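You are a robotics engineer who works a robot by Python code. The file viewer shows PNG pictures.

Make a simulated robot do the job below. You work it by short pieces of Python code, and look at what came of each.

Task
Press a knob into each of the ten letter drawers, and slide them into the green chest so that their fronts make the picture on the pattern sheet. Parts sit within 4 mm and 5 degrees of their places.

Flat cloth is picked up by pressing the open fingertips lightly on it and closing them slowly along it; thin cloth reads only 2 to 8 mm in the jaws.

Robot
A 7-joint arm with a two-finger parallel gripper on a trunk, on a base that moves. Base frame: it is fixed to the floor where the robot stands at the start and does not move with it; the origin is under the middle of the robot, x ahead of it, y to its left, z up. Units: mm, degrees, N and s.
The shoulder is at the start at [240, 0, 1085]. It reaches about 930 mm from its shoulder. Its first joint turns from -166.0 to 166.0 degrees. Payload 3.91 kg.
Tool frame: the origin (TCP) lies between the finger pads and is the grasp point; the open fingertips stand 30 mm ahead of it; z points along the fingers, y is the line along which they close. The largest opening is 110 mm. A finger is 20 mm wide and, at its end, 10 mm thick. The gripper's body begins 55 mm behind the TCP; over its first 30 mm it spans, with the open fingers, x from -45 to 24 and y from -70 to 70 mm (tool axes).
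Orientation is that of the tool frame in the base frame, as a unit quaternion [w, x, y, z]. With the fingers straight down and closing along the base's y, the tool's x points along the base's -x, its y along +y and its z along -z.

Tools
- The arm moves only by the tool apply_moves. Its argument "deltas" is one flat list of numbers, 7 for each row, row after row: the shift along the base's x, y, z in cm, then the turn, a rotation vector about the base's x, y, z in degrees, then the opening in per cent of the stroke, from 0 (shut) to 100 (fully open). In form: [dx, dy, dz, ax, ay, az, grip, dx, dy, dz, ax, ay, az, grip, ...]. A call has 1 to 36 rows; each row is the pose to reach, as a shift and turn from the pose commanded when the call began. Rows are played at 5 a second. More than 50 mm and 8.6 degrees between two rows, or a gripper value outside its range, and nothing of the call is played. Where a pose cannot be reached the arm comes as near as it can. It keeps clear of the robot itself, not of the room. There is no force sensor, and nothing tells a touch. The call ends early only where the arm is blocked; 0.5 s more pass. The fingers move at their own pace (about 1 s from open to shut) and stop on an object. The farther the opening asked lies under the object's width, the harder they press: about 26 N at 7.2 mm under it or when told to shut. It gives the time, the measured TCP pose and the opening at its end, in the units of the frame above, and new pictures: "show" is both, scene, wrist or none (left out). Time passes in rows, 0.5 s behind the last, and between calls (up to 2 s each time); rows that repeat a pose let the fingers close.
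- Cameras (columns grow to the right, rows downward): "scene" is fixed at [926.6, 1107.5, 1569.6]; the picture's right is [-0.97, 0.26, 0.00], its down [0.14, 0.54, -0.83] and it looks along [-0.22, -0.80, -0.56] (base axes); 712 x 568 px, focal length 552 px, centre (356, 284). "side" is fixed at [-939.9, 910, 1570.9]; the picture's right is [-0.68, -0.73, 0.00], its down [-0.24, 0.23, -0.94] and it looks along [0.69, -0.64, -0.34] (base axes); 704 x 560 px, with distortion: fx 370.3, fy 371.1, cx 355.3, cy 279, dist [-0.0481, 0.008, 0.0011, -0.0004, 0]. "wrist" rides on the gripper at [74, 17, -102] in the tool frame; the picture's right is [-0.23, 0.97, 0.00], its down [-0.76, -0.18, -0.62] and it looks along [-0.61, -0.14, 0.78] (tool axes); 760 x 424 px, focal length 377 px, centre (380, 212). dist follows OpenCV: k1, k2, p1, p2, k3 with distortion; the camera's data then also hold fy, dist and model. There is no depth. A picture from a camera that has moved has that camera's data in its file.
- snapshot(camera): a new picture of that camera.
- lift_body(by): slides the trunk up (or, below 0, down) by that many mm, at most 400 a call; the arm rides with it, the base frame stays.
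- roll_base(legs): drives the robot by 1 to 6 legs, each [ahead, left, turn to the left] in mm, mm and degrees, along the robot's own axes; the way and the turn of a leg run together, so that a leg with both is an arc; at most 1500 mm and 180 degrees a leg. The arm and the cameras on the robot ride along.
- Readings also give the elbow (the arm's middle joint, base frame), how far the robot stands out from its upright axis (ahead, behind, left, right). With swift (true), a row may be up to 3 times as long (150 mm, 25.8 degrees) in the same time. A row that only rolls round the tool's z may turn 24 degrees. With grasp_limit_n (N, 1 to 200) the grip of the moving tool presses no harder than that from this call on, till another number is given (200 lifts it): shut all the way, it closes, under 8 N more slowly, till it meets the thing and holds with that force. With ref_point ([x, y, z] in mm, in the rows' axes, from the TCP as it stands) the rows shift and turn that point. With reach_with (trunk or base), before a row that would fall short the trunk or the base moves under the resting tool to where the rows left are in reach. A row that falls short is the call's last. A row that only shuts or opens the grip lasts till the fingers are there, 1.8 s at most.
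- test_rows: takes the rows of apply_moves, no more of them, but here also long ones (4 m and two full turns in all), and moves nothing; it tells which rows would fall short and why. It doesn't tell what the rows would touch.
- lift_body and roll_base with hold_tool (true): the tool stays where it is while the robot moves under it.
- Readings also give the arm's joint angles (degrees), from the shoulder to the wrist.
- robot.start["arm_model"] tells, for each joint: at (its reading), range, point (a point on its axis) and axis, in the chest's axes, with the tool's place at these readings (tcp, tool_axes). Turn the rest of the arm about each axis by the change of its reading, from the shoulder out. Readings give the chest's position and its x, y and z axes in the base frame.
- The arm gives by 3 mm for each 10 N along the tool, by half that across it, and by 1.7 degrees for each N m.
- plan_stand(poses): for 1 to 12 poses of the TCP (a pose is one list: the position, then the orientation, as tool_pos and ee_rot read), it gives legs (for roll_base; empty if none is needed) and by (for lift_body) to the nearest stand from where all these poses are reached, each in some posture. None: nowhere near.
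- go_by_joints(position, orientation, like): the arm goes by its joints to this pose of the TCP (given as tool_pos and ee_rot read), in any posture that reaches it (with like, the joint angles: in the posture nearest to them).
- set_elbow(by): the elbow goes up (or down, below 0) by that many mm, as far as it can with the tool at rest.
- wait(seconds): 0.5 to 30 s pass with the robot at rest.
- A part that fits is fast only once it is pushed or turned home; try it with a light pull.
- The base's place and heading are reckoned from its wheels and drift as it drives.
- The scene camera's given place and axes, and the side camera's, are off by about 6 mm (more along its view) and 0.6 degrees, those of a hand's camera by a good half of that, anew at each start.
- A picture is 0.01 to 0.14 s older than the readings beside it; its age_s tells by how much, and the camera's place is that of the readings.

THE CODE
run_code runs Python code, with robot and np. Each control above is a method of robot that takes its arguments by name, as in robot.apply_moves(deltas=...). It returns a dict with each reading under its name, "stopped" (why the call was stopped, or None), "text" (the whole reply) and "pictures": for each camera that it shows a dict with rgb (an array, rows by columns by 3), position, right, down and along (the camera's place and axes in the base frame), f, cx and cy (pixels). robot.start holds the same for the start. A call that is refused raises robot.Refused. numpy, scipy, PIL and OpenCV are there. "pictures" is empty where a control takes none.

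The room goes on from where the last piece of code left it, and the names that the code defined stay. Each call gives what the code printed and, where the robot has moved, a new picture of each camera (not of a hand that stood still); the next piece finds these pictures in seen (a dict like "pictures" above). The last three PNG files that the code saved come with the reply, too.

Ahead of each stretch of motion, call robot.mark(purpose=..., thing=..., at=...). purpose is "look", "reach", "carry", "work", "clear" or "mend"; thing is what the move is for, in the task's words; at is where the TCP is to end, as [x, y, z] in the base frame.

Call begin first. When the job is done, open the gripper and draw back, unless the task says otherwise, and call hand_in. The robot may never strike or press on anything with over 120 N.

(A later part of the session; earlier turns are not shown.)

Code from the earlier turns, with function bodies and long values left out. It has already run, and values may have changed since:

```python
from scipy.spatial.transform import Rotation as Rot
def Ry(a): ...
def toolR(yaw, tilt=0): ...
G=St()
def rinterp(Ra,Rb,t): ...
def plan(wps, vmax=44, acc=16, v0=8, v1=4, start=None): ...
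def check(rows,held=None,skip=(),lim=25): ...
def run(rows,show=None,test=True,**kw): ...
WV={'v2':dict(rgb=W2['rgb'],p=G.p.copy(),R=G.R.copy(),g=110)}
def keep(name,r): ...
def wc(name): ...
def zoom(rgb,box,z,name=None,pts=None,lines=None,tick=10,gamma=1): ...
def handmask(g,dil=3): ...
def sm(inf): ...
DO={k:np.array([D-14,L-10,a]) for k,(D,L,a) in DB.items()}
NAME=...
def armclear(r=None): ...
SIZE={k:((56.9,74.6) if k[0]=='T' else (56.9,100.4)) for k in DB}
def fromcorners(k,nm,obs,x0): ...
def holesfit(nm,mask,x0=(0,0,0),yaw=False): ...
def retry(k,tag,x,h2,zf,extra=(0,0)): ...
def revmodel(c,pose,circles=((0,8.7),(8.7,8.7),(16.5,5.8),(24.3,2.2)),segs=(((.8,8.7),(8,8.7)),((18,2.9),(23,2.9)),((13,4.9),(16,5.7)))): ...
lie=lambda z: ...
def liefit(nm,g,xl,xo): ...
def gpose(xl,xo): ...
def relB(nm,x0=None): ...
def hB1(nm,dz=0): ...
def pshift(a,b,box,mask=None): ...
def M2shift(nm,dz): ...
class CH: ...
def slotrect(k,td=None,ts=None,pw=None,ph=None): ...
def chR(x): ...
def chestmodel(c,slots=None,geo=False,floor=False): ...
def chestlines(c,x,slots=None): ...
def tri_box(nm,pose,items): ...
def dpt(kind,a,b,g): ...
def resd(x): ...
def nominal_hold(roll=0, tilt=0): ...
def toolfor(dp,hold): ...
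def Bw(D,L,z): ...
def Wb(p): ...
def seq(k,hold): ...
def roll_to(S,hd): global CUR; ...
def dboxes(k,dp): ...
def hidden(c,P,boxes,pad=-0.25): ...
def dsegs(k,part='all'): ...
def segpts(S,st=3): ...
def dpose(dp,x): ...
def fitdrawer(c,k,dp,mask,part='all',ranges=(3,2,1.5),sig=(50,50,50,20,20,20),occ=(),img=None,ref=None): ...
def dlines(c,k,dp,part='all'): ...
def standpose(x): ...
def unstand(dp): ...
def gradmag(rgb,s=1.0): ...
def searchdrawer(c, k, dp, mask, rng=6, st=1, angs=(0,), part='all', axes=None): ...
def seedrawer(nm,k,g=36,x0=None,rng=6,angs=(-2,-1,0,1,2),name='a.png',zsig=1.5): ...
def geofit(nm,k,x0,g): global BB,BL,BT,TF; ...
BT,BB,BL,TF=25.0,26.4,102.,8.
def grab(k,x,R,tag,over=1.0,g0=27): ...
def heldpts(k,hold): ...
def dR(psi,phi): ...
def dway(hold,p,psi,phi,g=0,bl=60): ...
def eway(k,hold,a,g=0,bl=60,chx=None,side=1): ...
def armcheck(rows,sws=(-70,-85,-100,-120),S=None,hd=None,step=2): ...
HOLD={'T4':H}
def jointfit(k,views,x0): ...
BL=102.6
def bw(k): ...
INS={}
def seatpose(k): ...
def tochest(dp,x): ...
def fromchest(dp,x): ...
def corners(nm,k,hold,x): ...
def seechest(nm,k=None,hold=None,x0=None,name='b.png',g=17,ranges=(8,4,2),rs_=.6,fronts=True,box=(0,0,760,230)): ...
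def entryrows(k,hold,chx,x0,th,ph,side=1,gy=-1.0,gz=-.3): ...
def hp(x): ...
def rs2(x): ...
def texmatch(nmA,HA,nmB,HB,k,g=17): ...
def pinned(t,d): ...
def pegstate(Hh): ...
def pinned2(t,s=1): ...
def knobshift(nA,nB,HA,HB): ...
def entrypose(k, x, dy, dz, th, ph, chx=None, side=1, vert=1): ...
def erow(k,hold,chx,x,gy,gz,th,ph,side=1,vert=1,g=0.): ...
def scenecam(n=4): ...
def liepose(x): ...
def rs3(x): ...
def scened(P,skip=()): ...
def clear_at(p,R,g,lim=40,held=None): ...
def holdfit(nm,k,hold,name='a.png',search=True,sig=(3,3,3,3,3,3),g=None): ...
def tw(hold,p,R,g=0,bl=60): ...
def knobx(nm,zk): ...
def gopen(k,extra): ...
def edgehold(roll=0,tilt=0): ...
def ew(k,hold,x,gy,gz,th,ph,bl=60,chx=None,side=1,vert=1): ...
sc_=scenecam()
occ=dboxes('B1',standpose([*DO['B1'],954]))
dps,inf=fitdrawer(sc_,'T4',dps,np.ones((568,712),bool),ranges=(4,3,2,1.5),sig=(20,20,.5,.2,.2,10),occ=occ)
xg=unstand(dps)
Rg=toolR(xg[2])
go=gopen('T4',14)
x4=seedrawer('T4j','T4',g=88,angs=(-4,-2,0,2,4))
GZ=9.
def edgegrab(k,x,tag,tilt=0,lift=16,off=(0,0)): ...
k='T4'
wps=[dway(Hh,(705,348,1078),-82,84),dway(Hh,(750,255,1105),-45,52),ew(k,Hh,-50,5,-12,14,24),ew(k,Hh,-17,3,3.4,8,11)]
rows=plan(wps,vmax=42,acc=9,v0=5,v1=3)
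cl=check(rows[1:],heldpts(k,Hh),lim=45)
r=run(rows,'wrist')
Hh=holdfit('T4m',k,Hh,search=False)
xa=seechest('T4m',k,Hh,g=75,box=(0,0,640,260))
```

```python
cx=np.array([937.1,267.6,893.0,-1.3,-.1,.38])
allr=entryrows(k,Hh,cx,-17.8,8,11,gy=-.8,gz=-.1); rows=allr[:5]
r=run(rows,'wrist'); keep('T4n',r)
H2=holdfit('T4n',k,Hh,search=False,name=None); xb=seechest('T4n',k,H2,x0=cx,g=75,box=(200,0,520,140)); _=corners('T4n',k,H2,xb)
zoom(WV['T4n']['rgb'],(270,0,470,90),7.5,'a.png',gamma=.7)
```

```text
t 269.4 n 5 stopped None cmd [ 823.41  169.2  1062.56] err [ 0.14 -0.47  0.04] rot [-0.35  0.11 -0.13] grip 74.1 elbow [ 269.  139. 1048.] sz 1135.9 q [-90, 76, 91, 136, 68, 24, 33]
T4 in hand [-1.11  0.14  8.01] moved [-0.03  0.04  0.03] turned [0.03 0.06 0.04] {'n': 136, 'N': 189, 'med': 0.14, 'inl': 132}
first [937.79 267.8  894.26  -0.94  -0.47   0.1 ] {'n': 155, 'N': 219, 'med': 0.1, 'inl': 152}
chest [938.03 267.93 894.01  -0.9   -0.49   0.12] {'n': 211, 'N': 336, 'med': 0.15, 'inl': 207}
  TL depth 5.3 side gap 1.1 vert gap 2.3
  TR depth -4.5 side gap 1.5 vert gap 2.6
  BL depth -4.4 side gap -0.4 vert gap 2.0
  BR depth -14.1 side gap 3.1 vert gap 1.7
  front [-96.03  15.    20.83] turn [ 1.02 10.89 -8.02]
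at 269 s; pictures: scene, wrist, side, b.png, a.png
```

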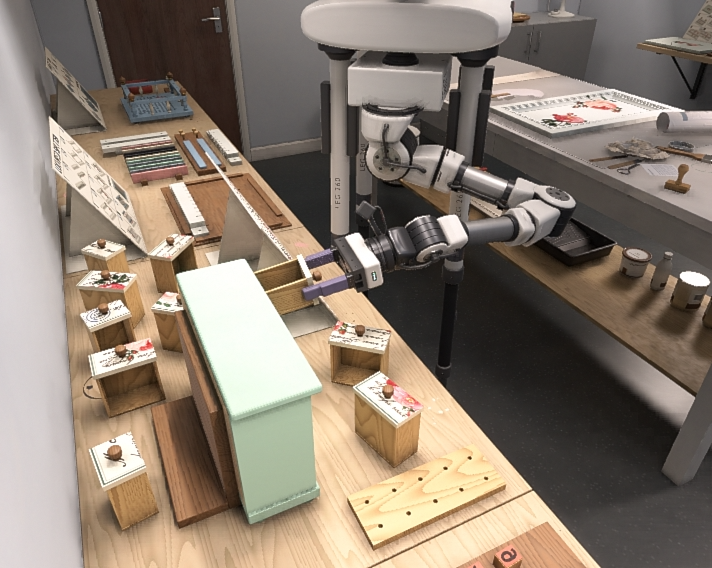

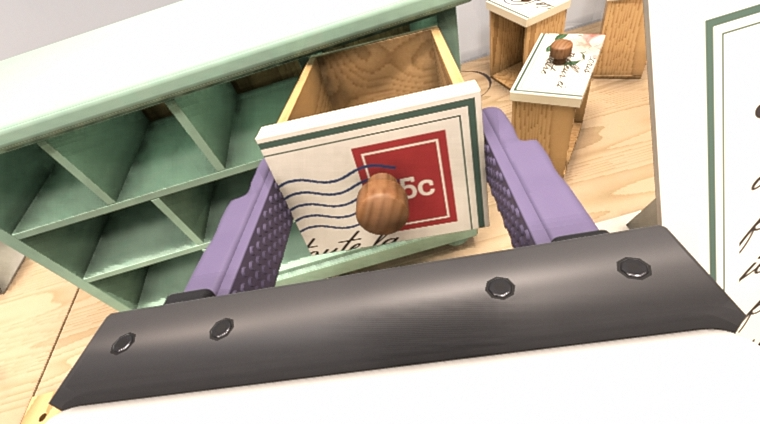

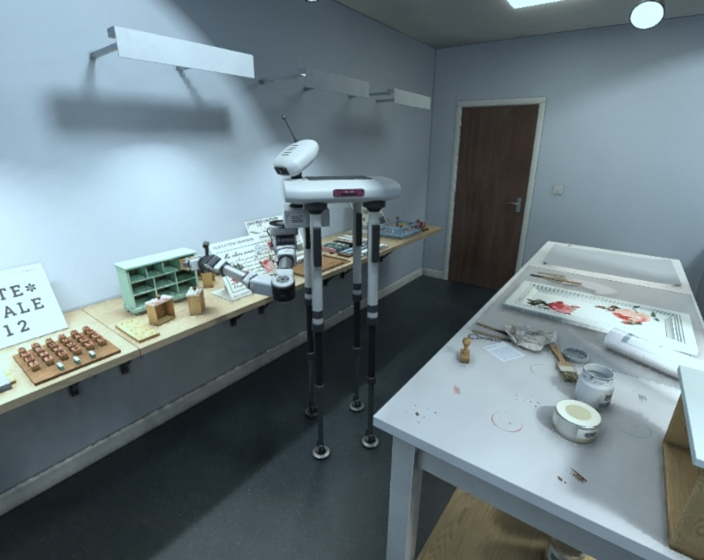

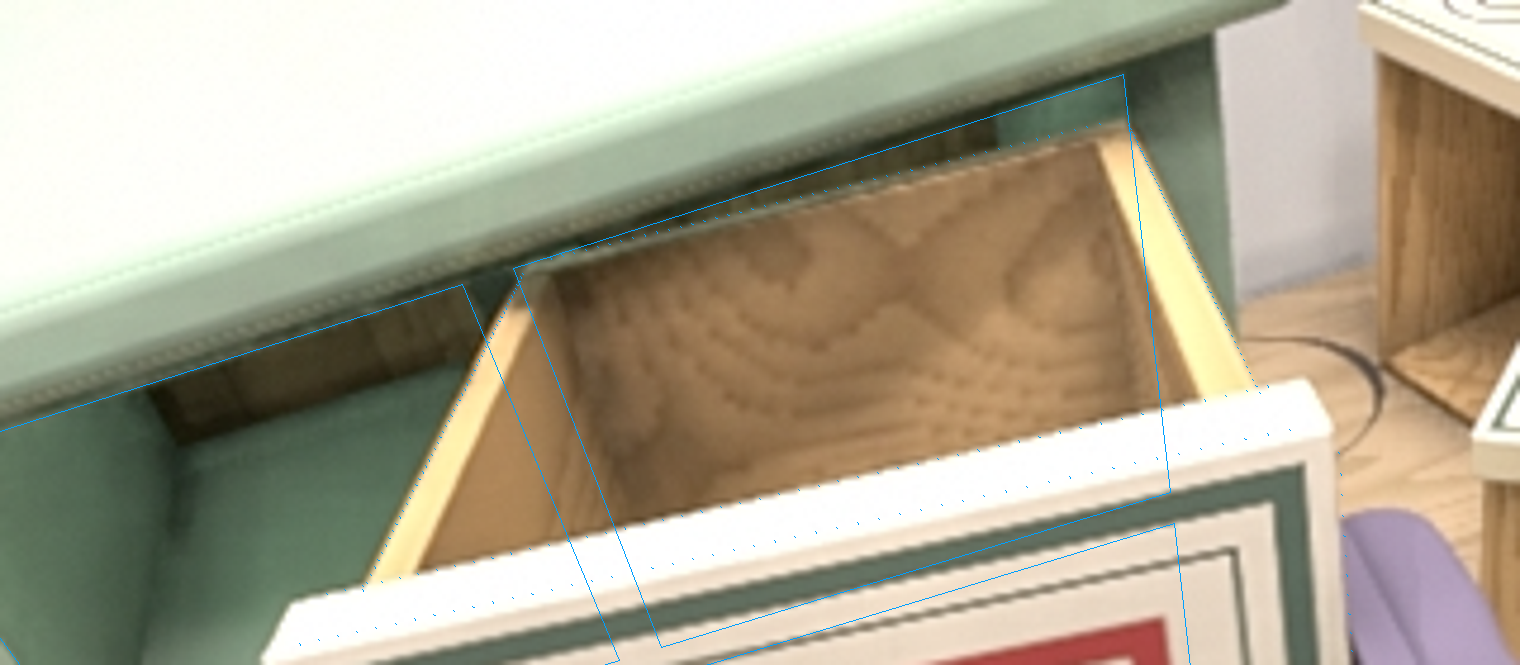

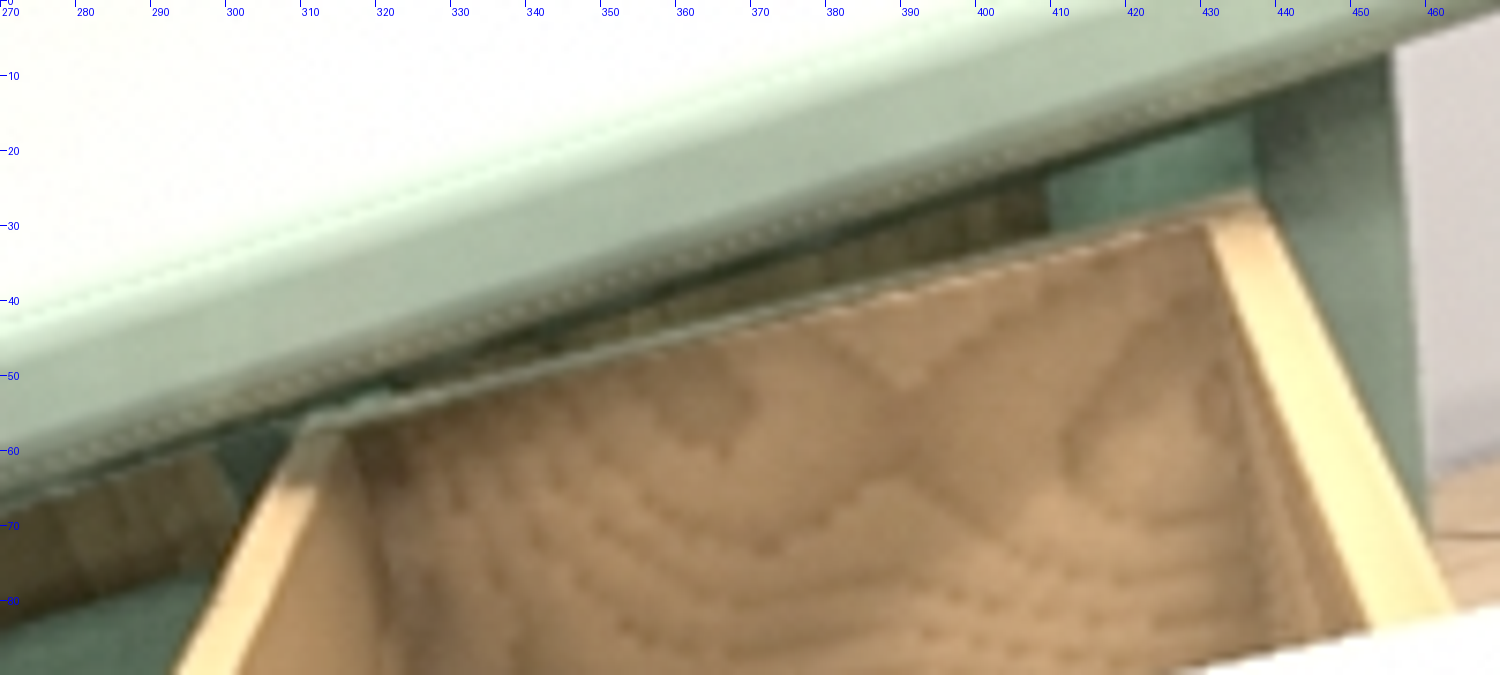

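```python
r=run(allr[5:],'wrist'); keep('T4o',r)
H2=holdfit('T4o',k,Hh,search=False,name=None); xb=seechest('T4o',k,H2,x0=cx,g=75,box=(100,0,560,240)); _=corners('T4o',k,H2,xb)
```

```text
t 271.3 n 5 stopped None cmd [ 835.12  152.6  1041.15] err [1.12 0.91 0.15] rot [-0.34 -0.18 -0.01] grip 74.1 elbow [ 270.  151. 1078.] sz 1138.7 q [-89, 82, 107, 140, 79, -6, 28]
T4 in hand [-1.03  0.16  7.88] moved [ 0.05  0.05 -0.1 ] turned [ 0.11 -0.13  0.06] {'n': 136, 'N': 189, 'med': 0.21, 'inl': 131}
first [936.23 266.69 893.52  -1.04  -0.12   0.33] {'n': 168, 'N': 247, 'med': 0.1, 'inl': 165}
chest [936.36 266.73 893.39  -1.02  -0.13   0.32] {'n': 221, 'N': 402, 'med': 0.14, 'inl': 215}
  TL depth 11.8 side gap 0.2 vert gap 2.2
  TR depth 11.6 side gap 1.7 vert gap 2.4
  BL depth 11.6 side gap 0.1 vert gap 1.1
  BR depth 11.4 side gap 1.8 vert gap 1.0
  front [-82.99   1.11   1.33] turn [ 0.12  0.16 -0.18]
at 271 s; pictures: scene, wrist, side, b.png
```

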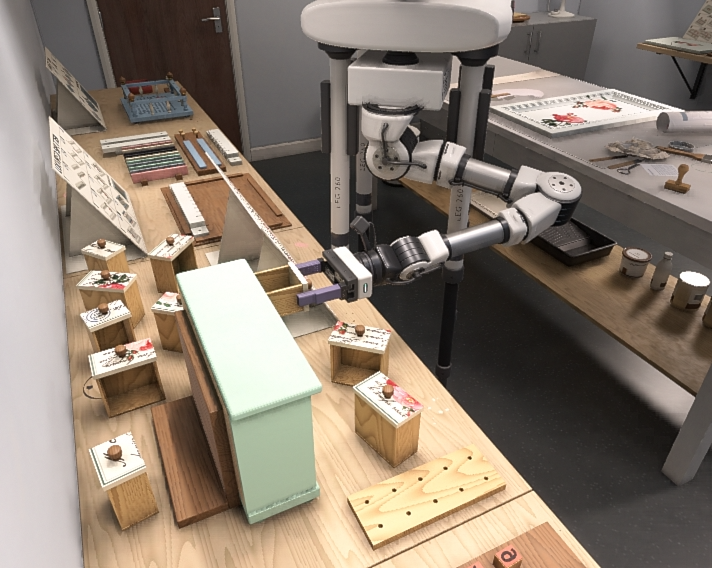

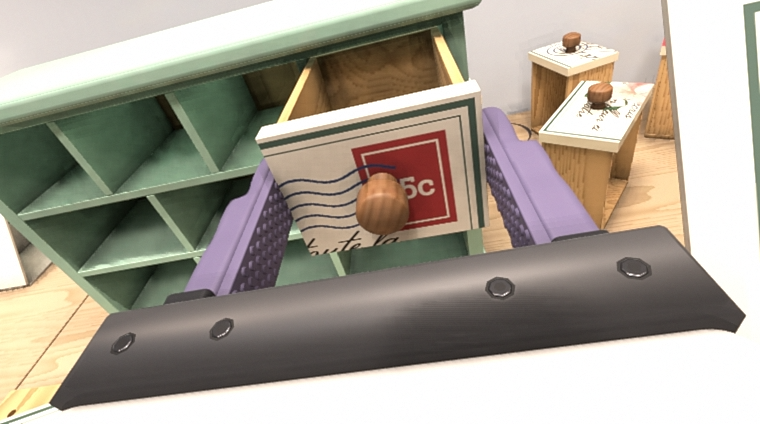

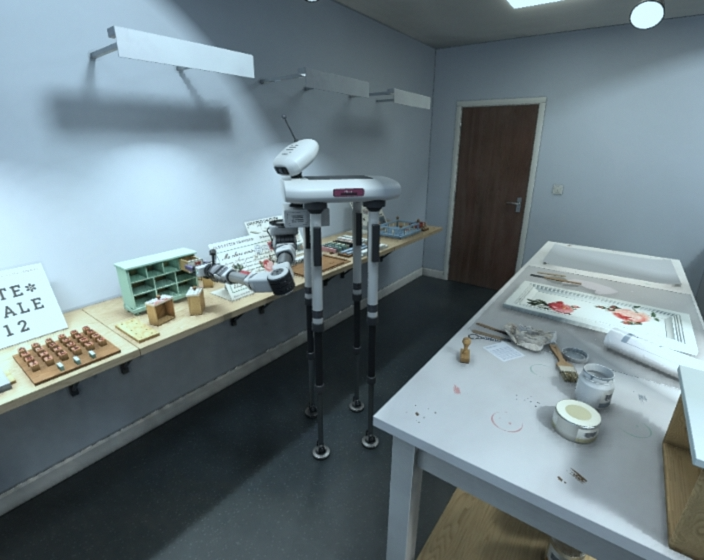

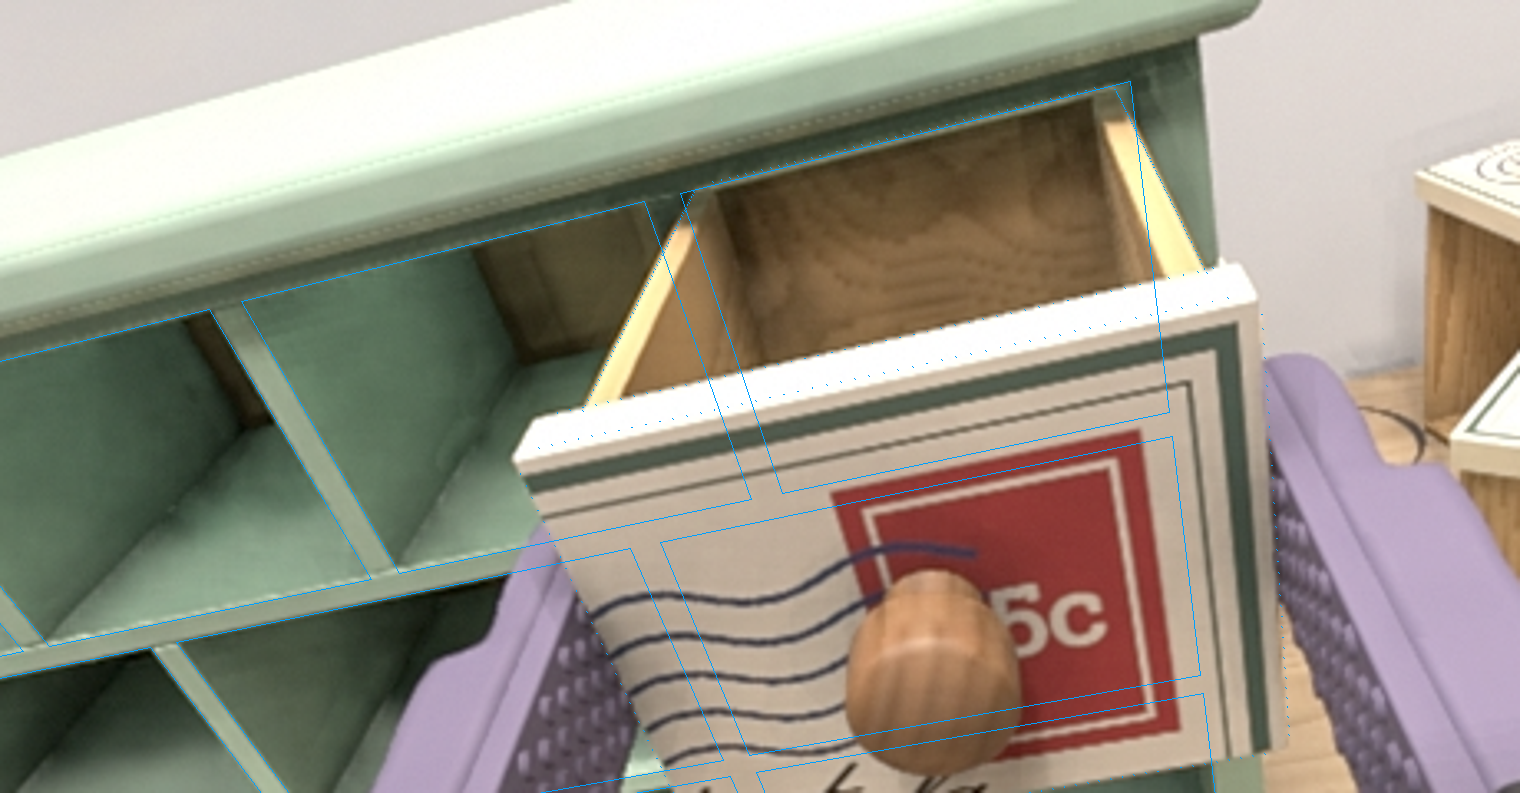

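```python
def slide(k,hold,chx,left=26,over=3.,depth0=11.5):
    sp,sR=seatpose(k); home=BL-TF
    def tp(d,dz): return toolfor(fromchest((sp+[d-home,0,dz],sR),chx),hold)
    a=tp(home-left,1.1); rows=plan([(a[0],a[1],0.)],vmax=15,acc=5,v0=5,v1=4)
    go=gopen(k,8); rows+=[(a[0],a[1],go)]
    tipin=29.4-hold[0][2]; b=tp(home-left-tipin-5,1.1); gp=gopen(k,-18)
    rows+=plan([(b[0],b[1],go)],vmax=14,acc=8,v0=7,v1=6,start=rows[-1])+[(b[0],b[1],gp)]
    e=tp(home-tipin+over,1.1)
    rows+=plan([(e[0],e[1],gp)],vmax=11,acc=5,v0=5,v1=2,start=rows[-1])
    return rows
cx=np.array([936.8,267.2,893.3,-1.1,-.15,.33])
rows=slide(k,Hh,cx,left=20); print(len(rows),check(rows,lim=30))
robot.mark(purpose='work',thing='drawer '+NAME[k],at=Bw(*rows[-1][0]).tolist())
r=run(rows,'wrist'); keep('T4p',r)
def seated(nm,k,chx):
    v=WV[nm]; INS[k]=seatpose(k); x=seechest(nm,x0=chx,g=v['g'],fronts=False,name=None)
    c=wc(nm); m=handmask(v['g'],4); dp=fromchest(INS[k],x); dp=searchdrawer(c,k,dp,m,2,.5,(0,),'face',axes=np.eye(3)[1:])
    dp,inf=fitdrawer(c,k,dp,m,part='front',sig=(5,5,5,1,1,1),ranges=(3,2,1.5)); q=tochest(dp,x)
    print(k,'off its seat',q[0]-INS[k][0],'turn',np.degrees(Rot.from_matrix(q[1]@Ry(90)).as_rotvec()),sm(inf),'front in tool',v['R'].T@(dp[0]-v['p']))
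    zoom(c['rgb'],(60,0,700,300),2.3,'a.png',lines=dlines(c,k,dp,'front'),tick=0); return x,q
xq,q_=seated('T4p',k,cx+[3,0,0,0,0,0])
```

```text
18 {'chest': (4, 17)}
t 276.1 n 18 stopped None cmd [ 899.77  150.76 1040.98] err [-3.98  1.16 -0.98] rot [-0.28  0.03 -0.05] grip 56.6 elbow [ 349.  209. 1148.] sz 1137.8 q [-73, 93, 110, 136, 61, -21, 40]
first [940.98 266.71 893.64  -1.03  -0.23   0.2 ] {'n': 111, 'N': 339, 'med': 0.14, 'inl': 109}
chest [941.09 266.81 893.49  -1.    -0.23   0.2 ] {'n': 148, 'N': 539, 'med': 0.17, 'inl': 143}
T4 off its seat [-1.34  0.1   1.24] turn [-0.09 -0.36 -0.28] {'n': 79, 'N': 108, 'med': 0.14, 'inl': 75} front in tool [-0.61  0.16 29.36]
at 276 s; pictures: scene, wrist, side, a.png
```

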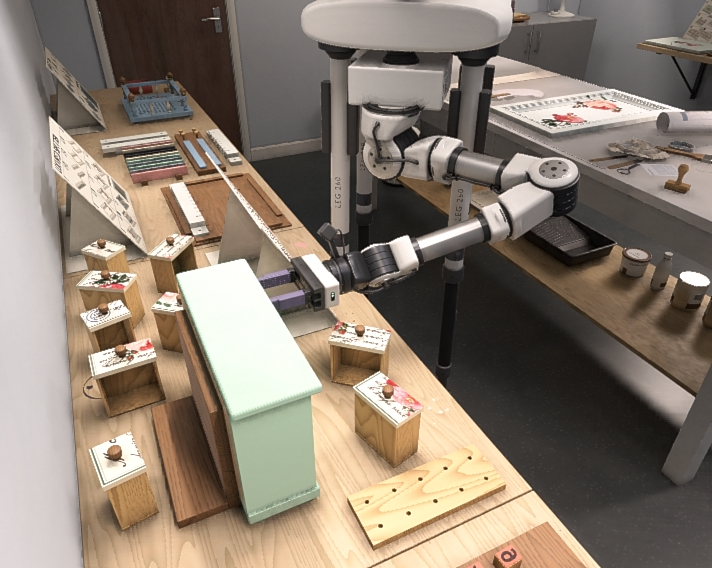

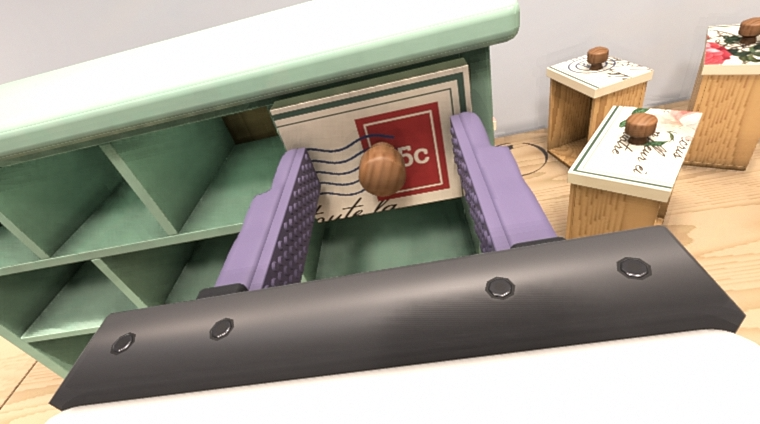

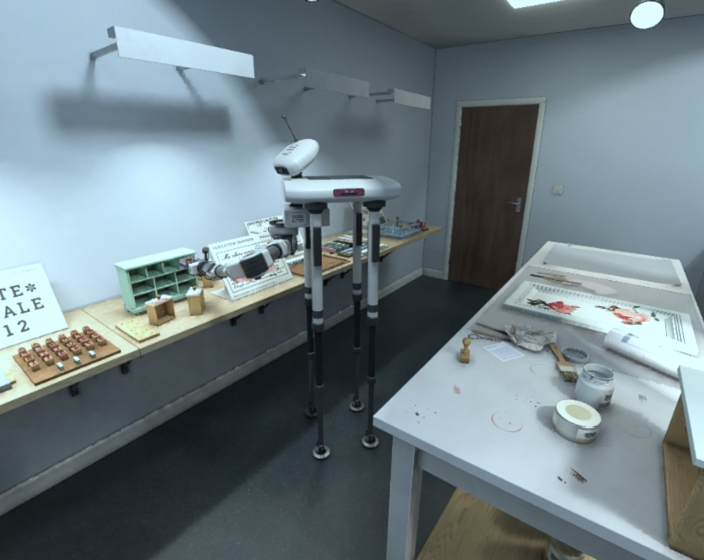

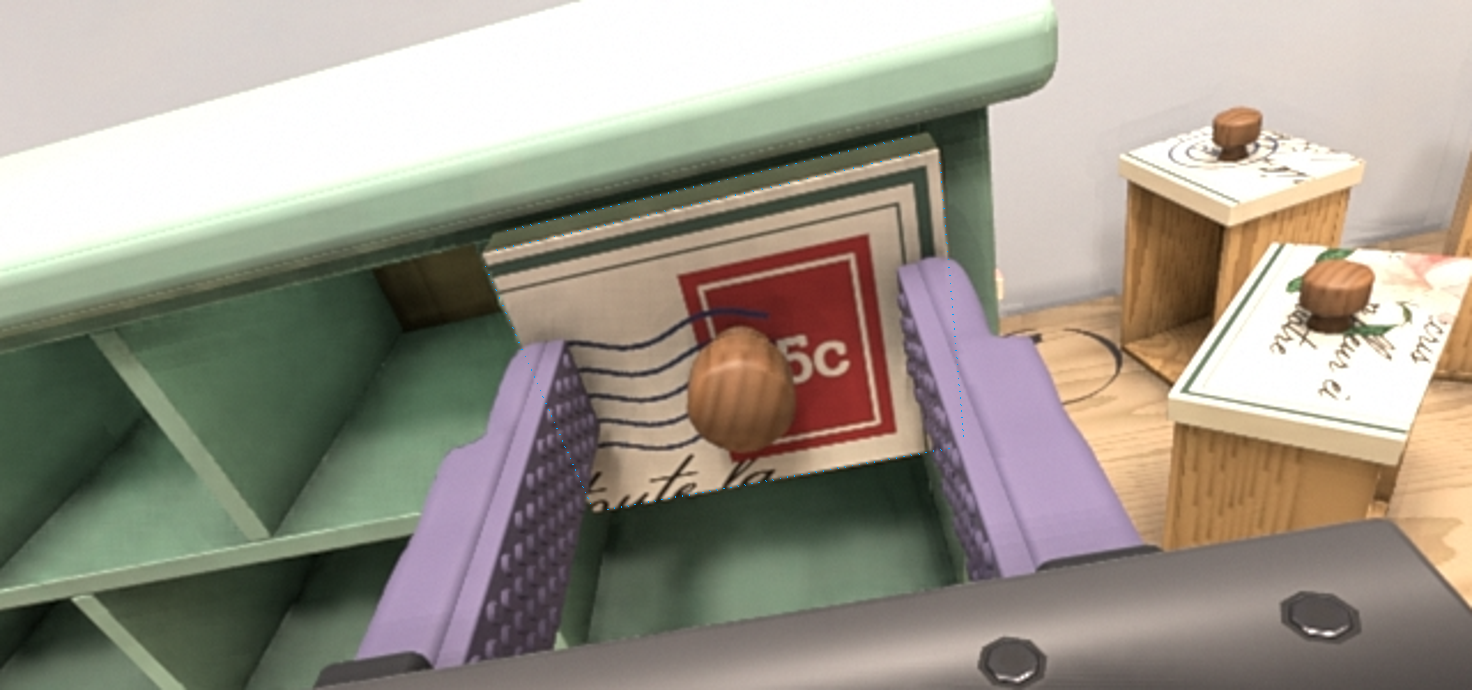

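```python
def seatpose(k):
    l,r_,b,t=slotrect(k); return np.array([-8.6,(l+r_)/2,b+27.3]),Ry(-90)
INS['T4']=seatpose('T4'); CHX=np.array([936.8,267.2,893.3,-1.1,-.15,.3])
GRIP={}   # drawer -> (roll, tilt)
def gwidth(k): return SIZE[k][0] if GRIP[k][0]%180 else SIZE[k][1]
def gopen(k,extra): return min(100,(gwidth(k)+extra)/1.1)
def graspose(k,x,back=0):
    R=toolR(x[2]+GRIP[k][0],GRIP[k][1]); return np.array([x[0],x[1],x[3]-4])-(GZ+4)*R[:,2]+[0,0,back],R
def backoff(d=32): return (G.p-d*(chR(CHX)@[1,0,0]),G.R,G.g,18)
k='B1'; GRIP[k]=(90,-7); ph_,Rg=graspose(k,[*DO[k],954],40); go=gopen(k,16)
wps=[backoff(),((805,215,1065),rinterp(G.R,Rg,.3),go,60),((ph_[0]-2,ph_[1]-20,1050),rinterp(G.R,Rg,.92),go,50),(ph_,Rg,go)]
rows=plan(wps,vmax=46,acc=14,v0=7,v1=3); cl=check(rows[2:],lim=45); print(len(rows),cl); armcheck(rows,(-80,-110))
assert min(v[0] for v in cl.values())>10
robot.mark(purpose='reach',thing='drawer '+NAME[k],at=Bw(*graspose(k,[*DO[k],954])[0]).tolist())
r=run(rows,'wrist'); keep(k+'h',r); print(armclear()); ZF2=954.
xk=seedrawer(k+'h',k,g=r['grip_width'])
```

```text
18 {'chest': (22, 0), 'M2': (38, 0), 'in T4': (14, 0), 'B1': (19, 15)}
-80 {'up': ('sheet', 276, 0), 'el': ('M2', 283, 17), 'fo': ('M2', 66, 0)} q6 11 89 q7 -169 98
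-110 {'up': ('M2', 229, 17), 'el': ('M2', 202, 17), 'fo': ('M2', 66, 0)} q6 11 108 q7 -25 95
dist 327 587
t 280.2 n 18 stopped None cmd [ 796.92  378.54 1002.9 ] err [-1.42  1.57 -0.7 ] rot [-0.37 -0.23  0.08] grip 72.2 elbow [ 470.  238. 1197.] sz 1138.1 q [-54, 99, 91, 81, 74, 92, 98]
({'upper': ('table', 271), 'elbow': ('M2', 268), 'fore': ('chest', 134)}, 'swivel', -83, 'dist', 591, array([ 515., -114., 1138.]))
B1 seen [ 795.18  377.54 -166.84  955.21] tilt [0.3  0.01] {'n': 147, 'N': 177, 'med': 0.22, 'inl': 121}
at 280 s; pictures: scene, wrist, side, a.png
```

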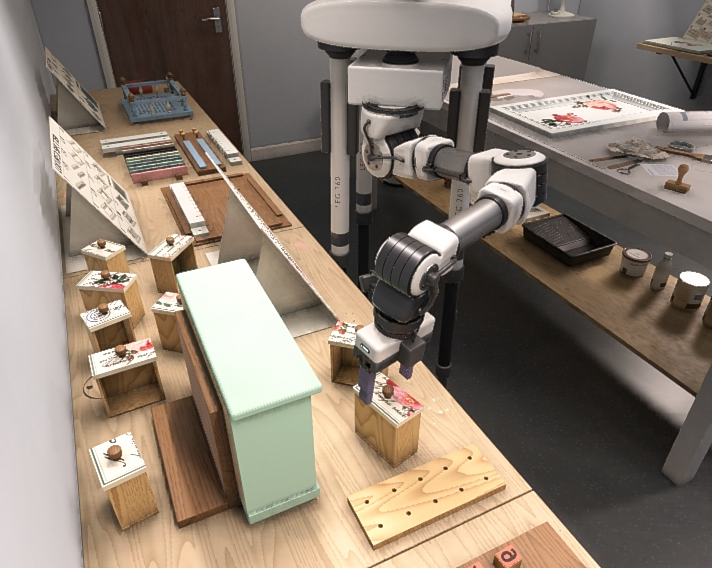

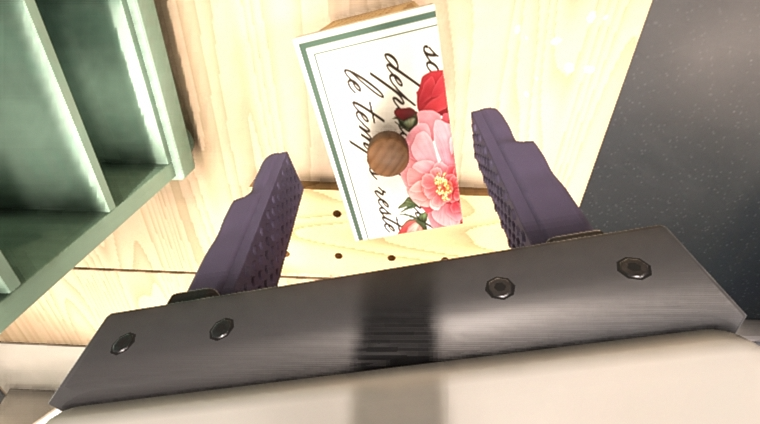

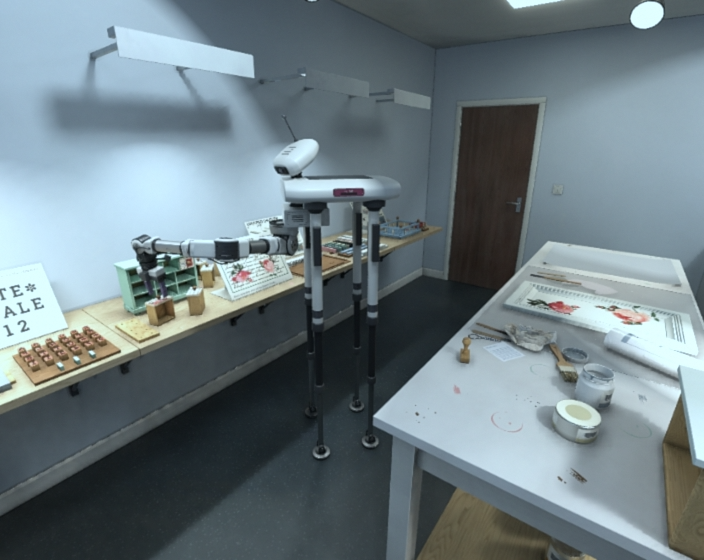

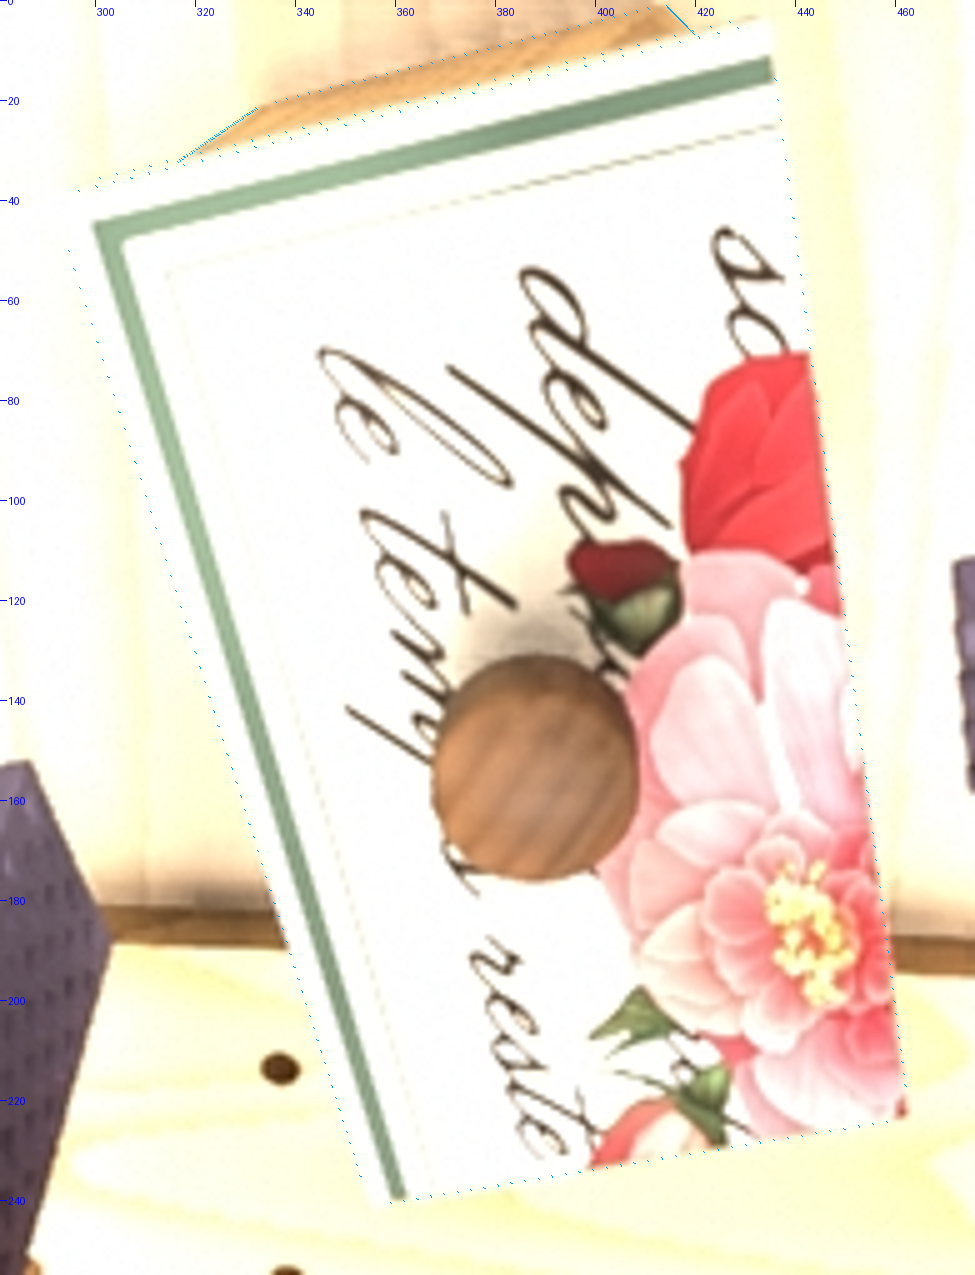

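```python
def edgegrab(k,x,tag,lift=16):
    x=np.array(x); x[3]=954+(x[3]-954)*.5; pg,Rg=graspose(k,x); go=max(G.g-3,gopen(k,10))
    rows=plan([(pg,Rg,go)],vmax=16,acc=6,v0=6,v1=2.5)+[(pg,Rg,0.)]+[(pg+[0,0,dz],Rg,0.) for dz in(.5,3,9,lift)]
    r=run(rows,'wrist'); keep(tag,r)
    assert abs(r['grip_width']-gwidth(k))<2
    HOLD[k]=holdfit(tag,k,edgehold(*GRIP[k]),name='c.png'); DO.pop(k); return HOLD[k]
def carry2(k,wps,vmax=44,minc=12,sws=(-80,-100,-120),go=True):
    rows=plan(wps,vmax=vmax,acc=10,v0=5,v1=3); hp=heldpts(k,HOLD[k])
    cl=check(rows[1:],hp,lim=45); print(len(rows),cl); armcheck(rows,sws)
    assert min([99]+[v[0] for a,v in cl.items() if a not in('chest',) and a[:2]!='in'])>minc and min([99]+[v[0] for v in cl.values()])>4
    if not go: return rows
    robot.mark(purpose='carry',thing='drawer '+NAME[k],at=Bw(*rows[-1][0]).tolist())
    r=run(rows,'wrist'); keep(k+'a',r); print(armclear())
    assert abs(r['grip_width']-gwidth(k))<2
    return look(k,k+'a',CHX)
def look(k,nm,x0,box=(0,0,760,300),name='a.png',**kw):
    HOLD[k]=holdfit(nm,k,HOLD[k],search=False,name=name); x=seechest(nm,k,HOLD[k],x0=x0,g=gwidth(k),box=box,**kw); corners(nm,k,HOLD[k],x); return x
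Hh=edgegrab(k,xk,k+'g')
wps=[dway(Hh,(790,377,1000),-130,90,bl=40),dway(Hh,(780,380,1005),-60,72),dway(Hh,(785,385,985),-22,38),ew(k,Hh,-17,3,3.4,6,11)]
xa=carry2(k,wps)
```

```text
t 283.3 n 11 stopped None cmd [794.82 379.08 979.51] err [-0.21  0.59  1.69] rot [-0.2  -0.09  0.1 ] grip 56.6 elbow [ 466.  241. 1185.] sz 1138.1 q [-54, 97, 92, 82, 75, 90, 98]
B1 in hand [-0.11 -0.04  9.65] moved [-0.6  -0.04  0.62] turned [-0.05 -0.18  0.03] {'n': 119, 'N': 181, 'med': 0.17, 'inl': 102}
30 {'table': (20, 0), 'tray': (22, 0), 'M2': (33, 14), 'chest': (16, 28)}
-80 {'up': ('sheet', 276, 0), 'el': ('M2', 277, 0), 'fo': ('table', 90, 29)} q6 29 87 q7 -15 97
-100 {'up': ('M2', 253, 0), 'el': ('M2', 227, 0), 'fo': ('table', 90, 29)} q6 32 100 q7 -27 95
-120 {'up': ('M2', 198, 0), 'el': ('M2', 171, 0), 'fo': ('table', 90, 29)} q6 43 113 q7 -34 97
dist 529 584
t 289.8 n 30 stopped None cmd [802.49 382.13 941.99] err [-0.65 -0.26  0.91] rot [-0.24  0.13  0.28] grip 56.6 elbow [320. 153. 989.] sz 1138.5 q [-83, 66, 93, 98, 45, 35, -16]
({'upper': ('table', 262), 'elbow': ('table', 279), 'fore': ('table', 91)}, 'swivel', -107, 'dist', 525, array([ 515., -114., 1138.]))
B1 in hand [0.09 0.24 9.02] moved [ 0.21  0.28 -0.63] turned [0.04 0.1  0.02] {'n': 109, 'N': 181, 'med': 0.11, 'inl': 106}
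first [936.48 268.63 892.18  -1.27   0.03   0.42] {'n': 77, 'N': 262, 'med': 0.09, 'inl': 76}
chest [936.4  268.7  892.24  -1.16  -0.02   0.39] {'n': 85, 'N': 401, 'med': 0.14, 'inl': 75}
  TL depth -17.5 side gap 4.0 vert gap 2.2
  TR depth -27.2 side gap -1.5 vert gap 2.2
  BL depth -27.2 side gap 3.1 vert gap 2.0
  BR depth -36.9 side gap -0.6 vert gap 2.1
  front [-118.66    7.94   20.31] turn [ 0.51 10.9  -5.83]
at 290 s; pictures: scene, wrist, side, c.png, a.png, b.png
```

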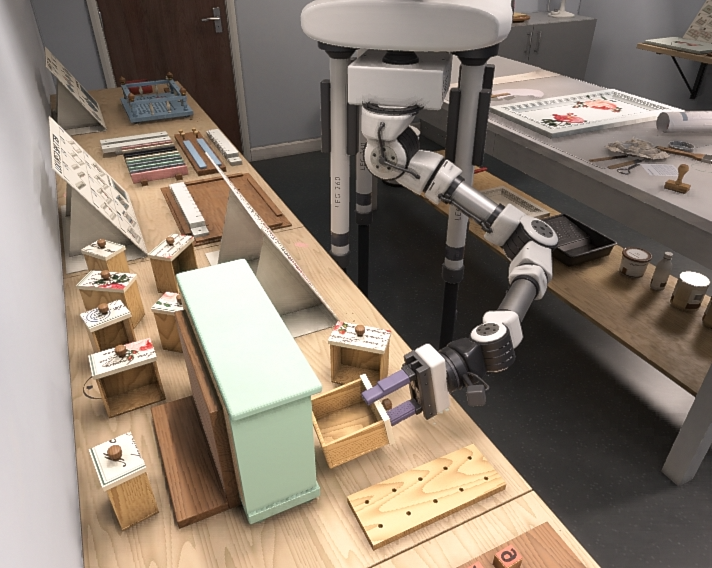

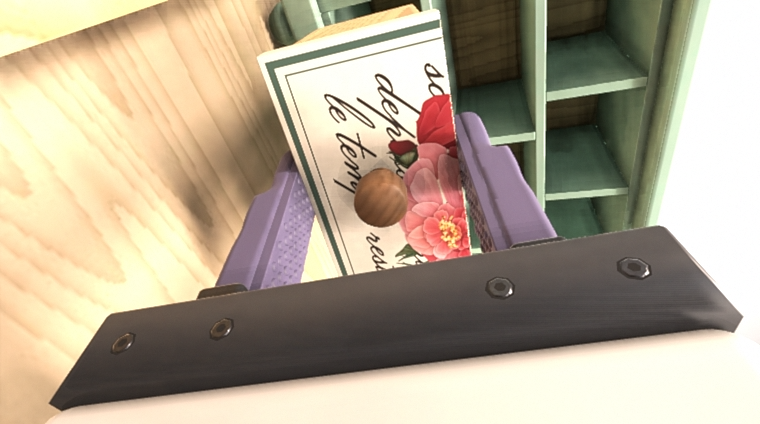

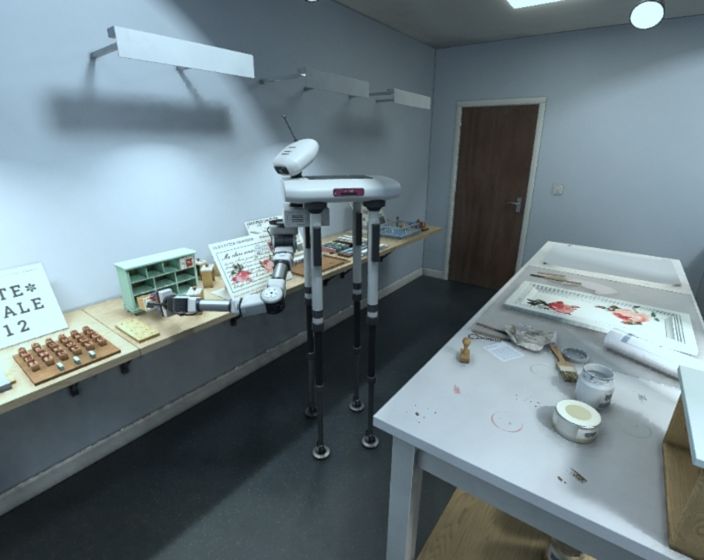

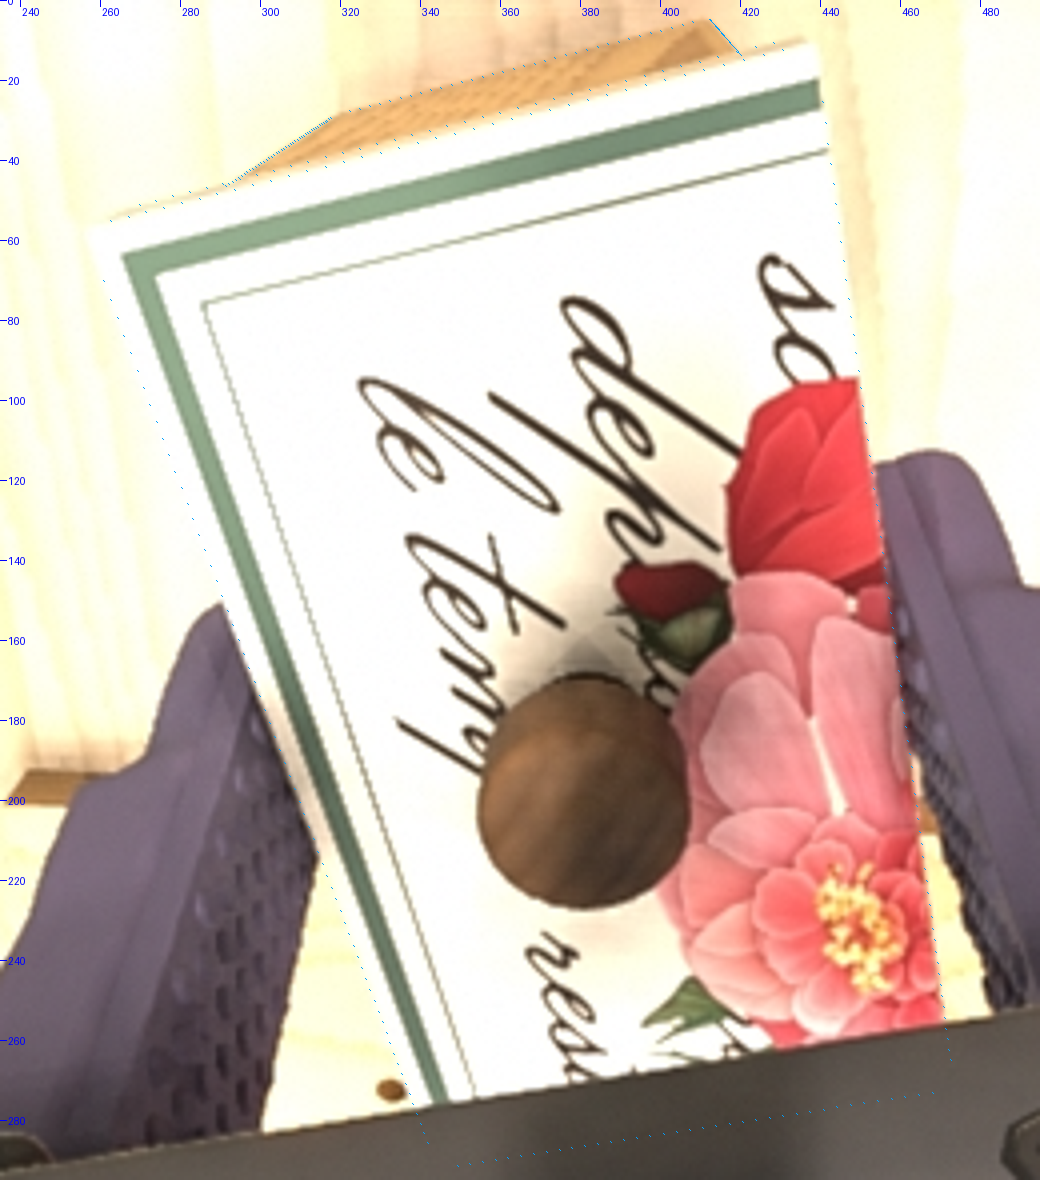

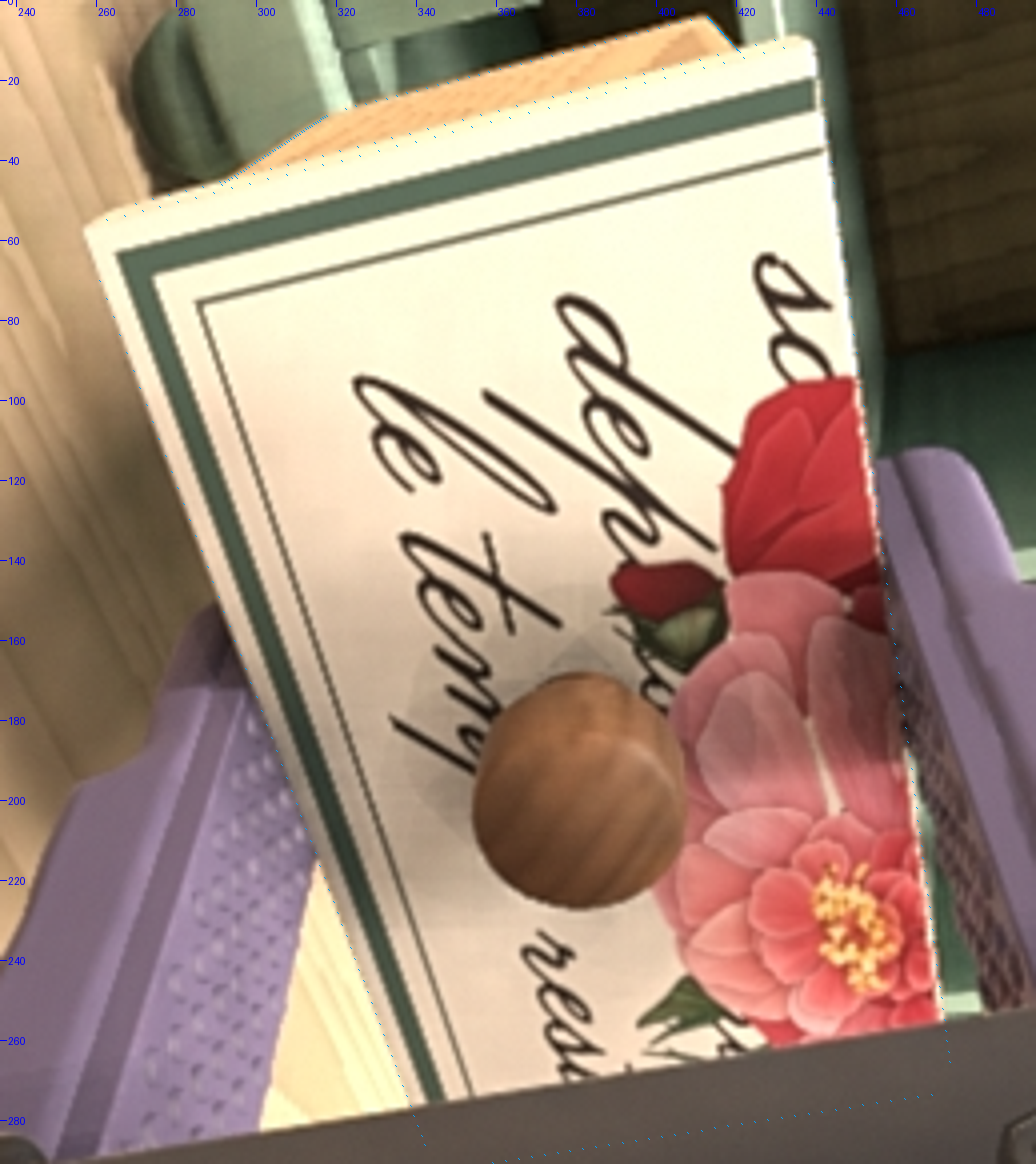

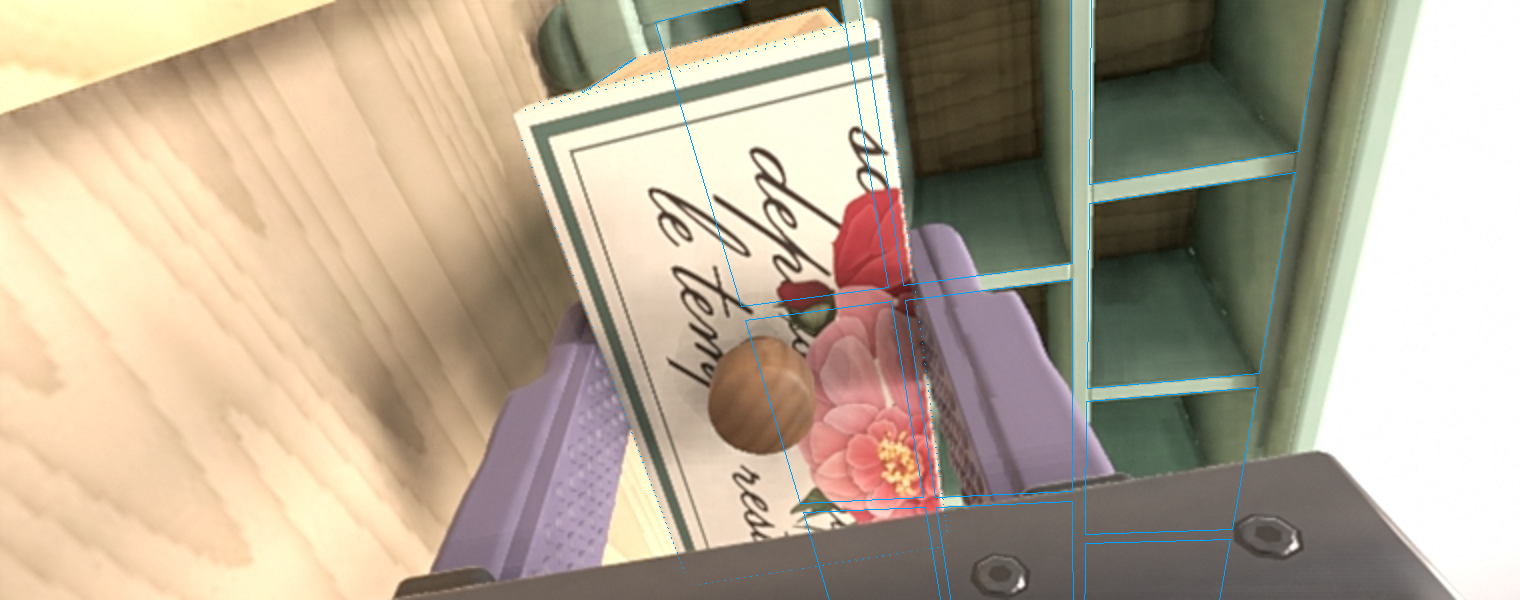

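```python
def enter3(k,xa,th=6,ph=11,w=.7,side=1):
    cx=CHX+(xa-CHX)*w
    rows=entryrows(k,HOLD[k],cx,-17,th,ph,side=side,gy=-.7,gz=-.1); print('cx',cx,check(rows,lim=25))
    r=run(rows,'wrist'); keep(k+'b',r); old=HOLD[k]
    xb=look(k,k+'b',cx,name=None); return cx,xb
cx,xb=enter3(k,xa)
```

```text
cx [936.52 268.25 892.56  -1.14  -0.06   0.36] {'table': (11, 9)}
t 292.3 n 10 stopped None cmd [838.5  372.24 921.2 ] err [ 0.   -0.45 -1.  ] rot [-0.43  0.07  0.39] grip 56.6 elbow [355. 123. 919.] sz 1138.5 q [-82, 52, 91, 98, 45, 29, -8]
B1 in hand [0.21 0.33 8.69] moved [ 0.12  0.08 -0.33] turned [ 0.11 -0.34 -0.02] {'n': 109, 'N': 181, 'med': 0.14, 'inl': 107}
first [934.81 268.11 891.15  -1.04   0.07   0.43] {'n': 64, 'N': 285, 'med': 0.15, 'inl': 64}
chest [936.38 266.83 892.4   -1.07  -0.58  -0.07] {'n': 79, 'N': 446, 'med': 0.18, 'inl': 72}
  TL depth 12.3 side gap 0.5 vert gap 0.5
  TR depth 11.6 side gap 1.5 vert gap 1.2
  BL depth 11.7 side gap 0.2 vert gap 2.8
  BR depth 11.0 side gap 1.8 vert gap 2.2
  front [-82.34   1.38   2.9 ] turn [ 0.4   0.62 -0.41]
at 292 s; pictures: scene, wrist, side, b.png
```

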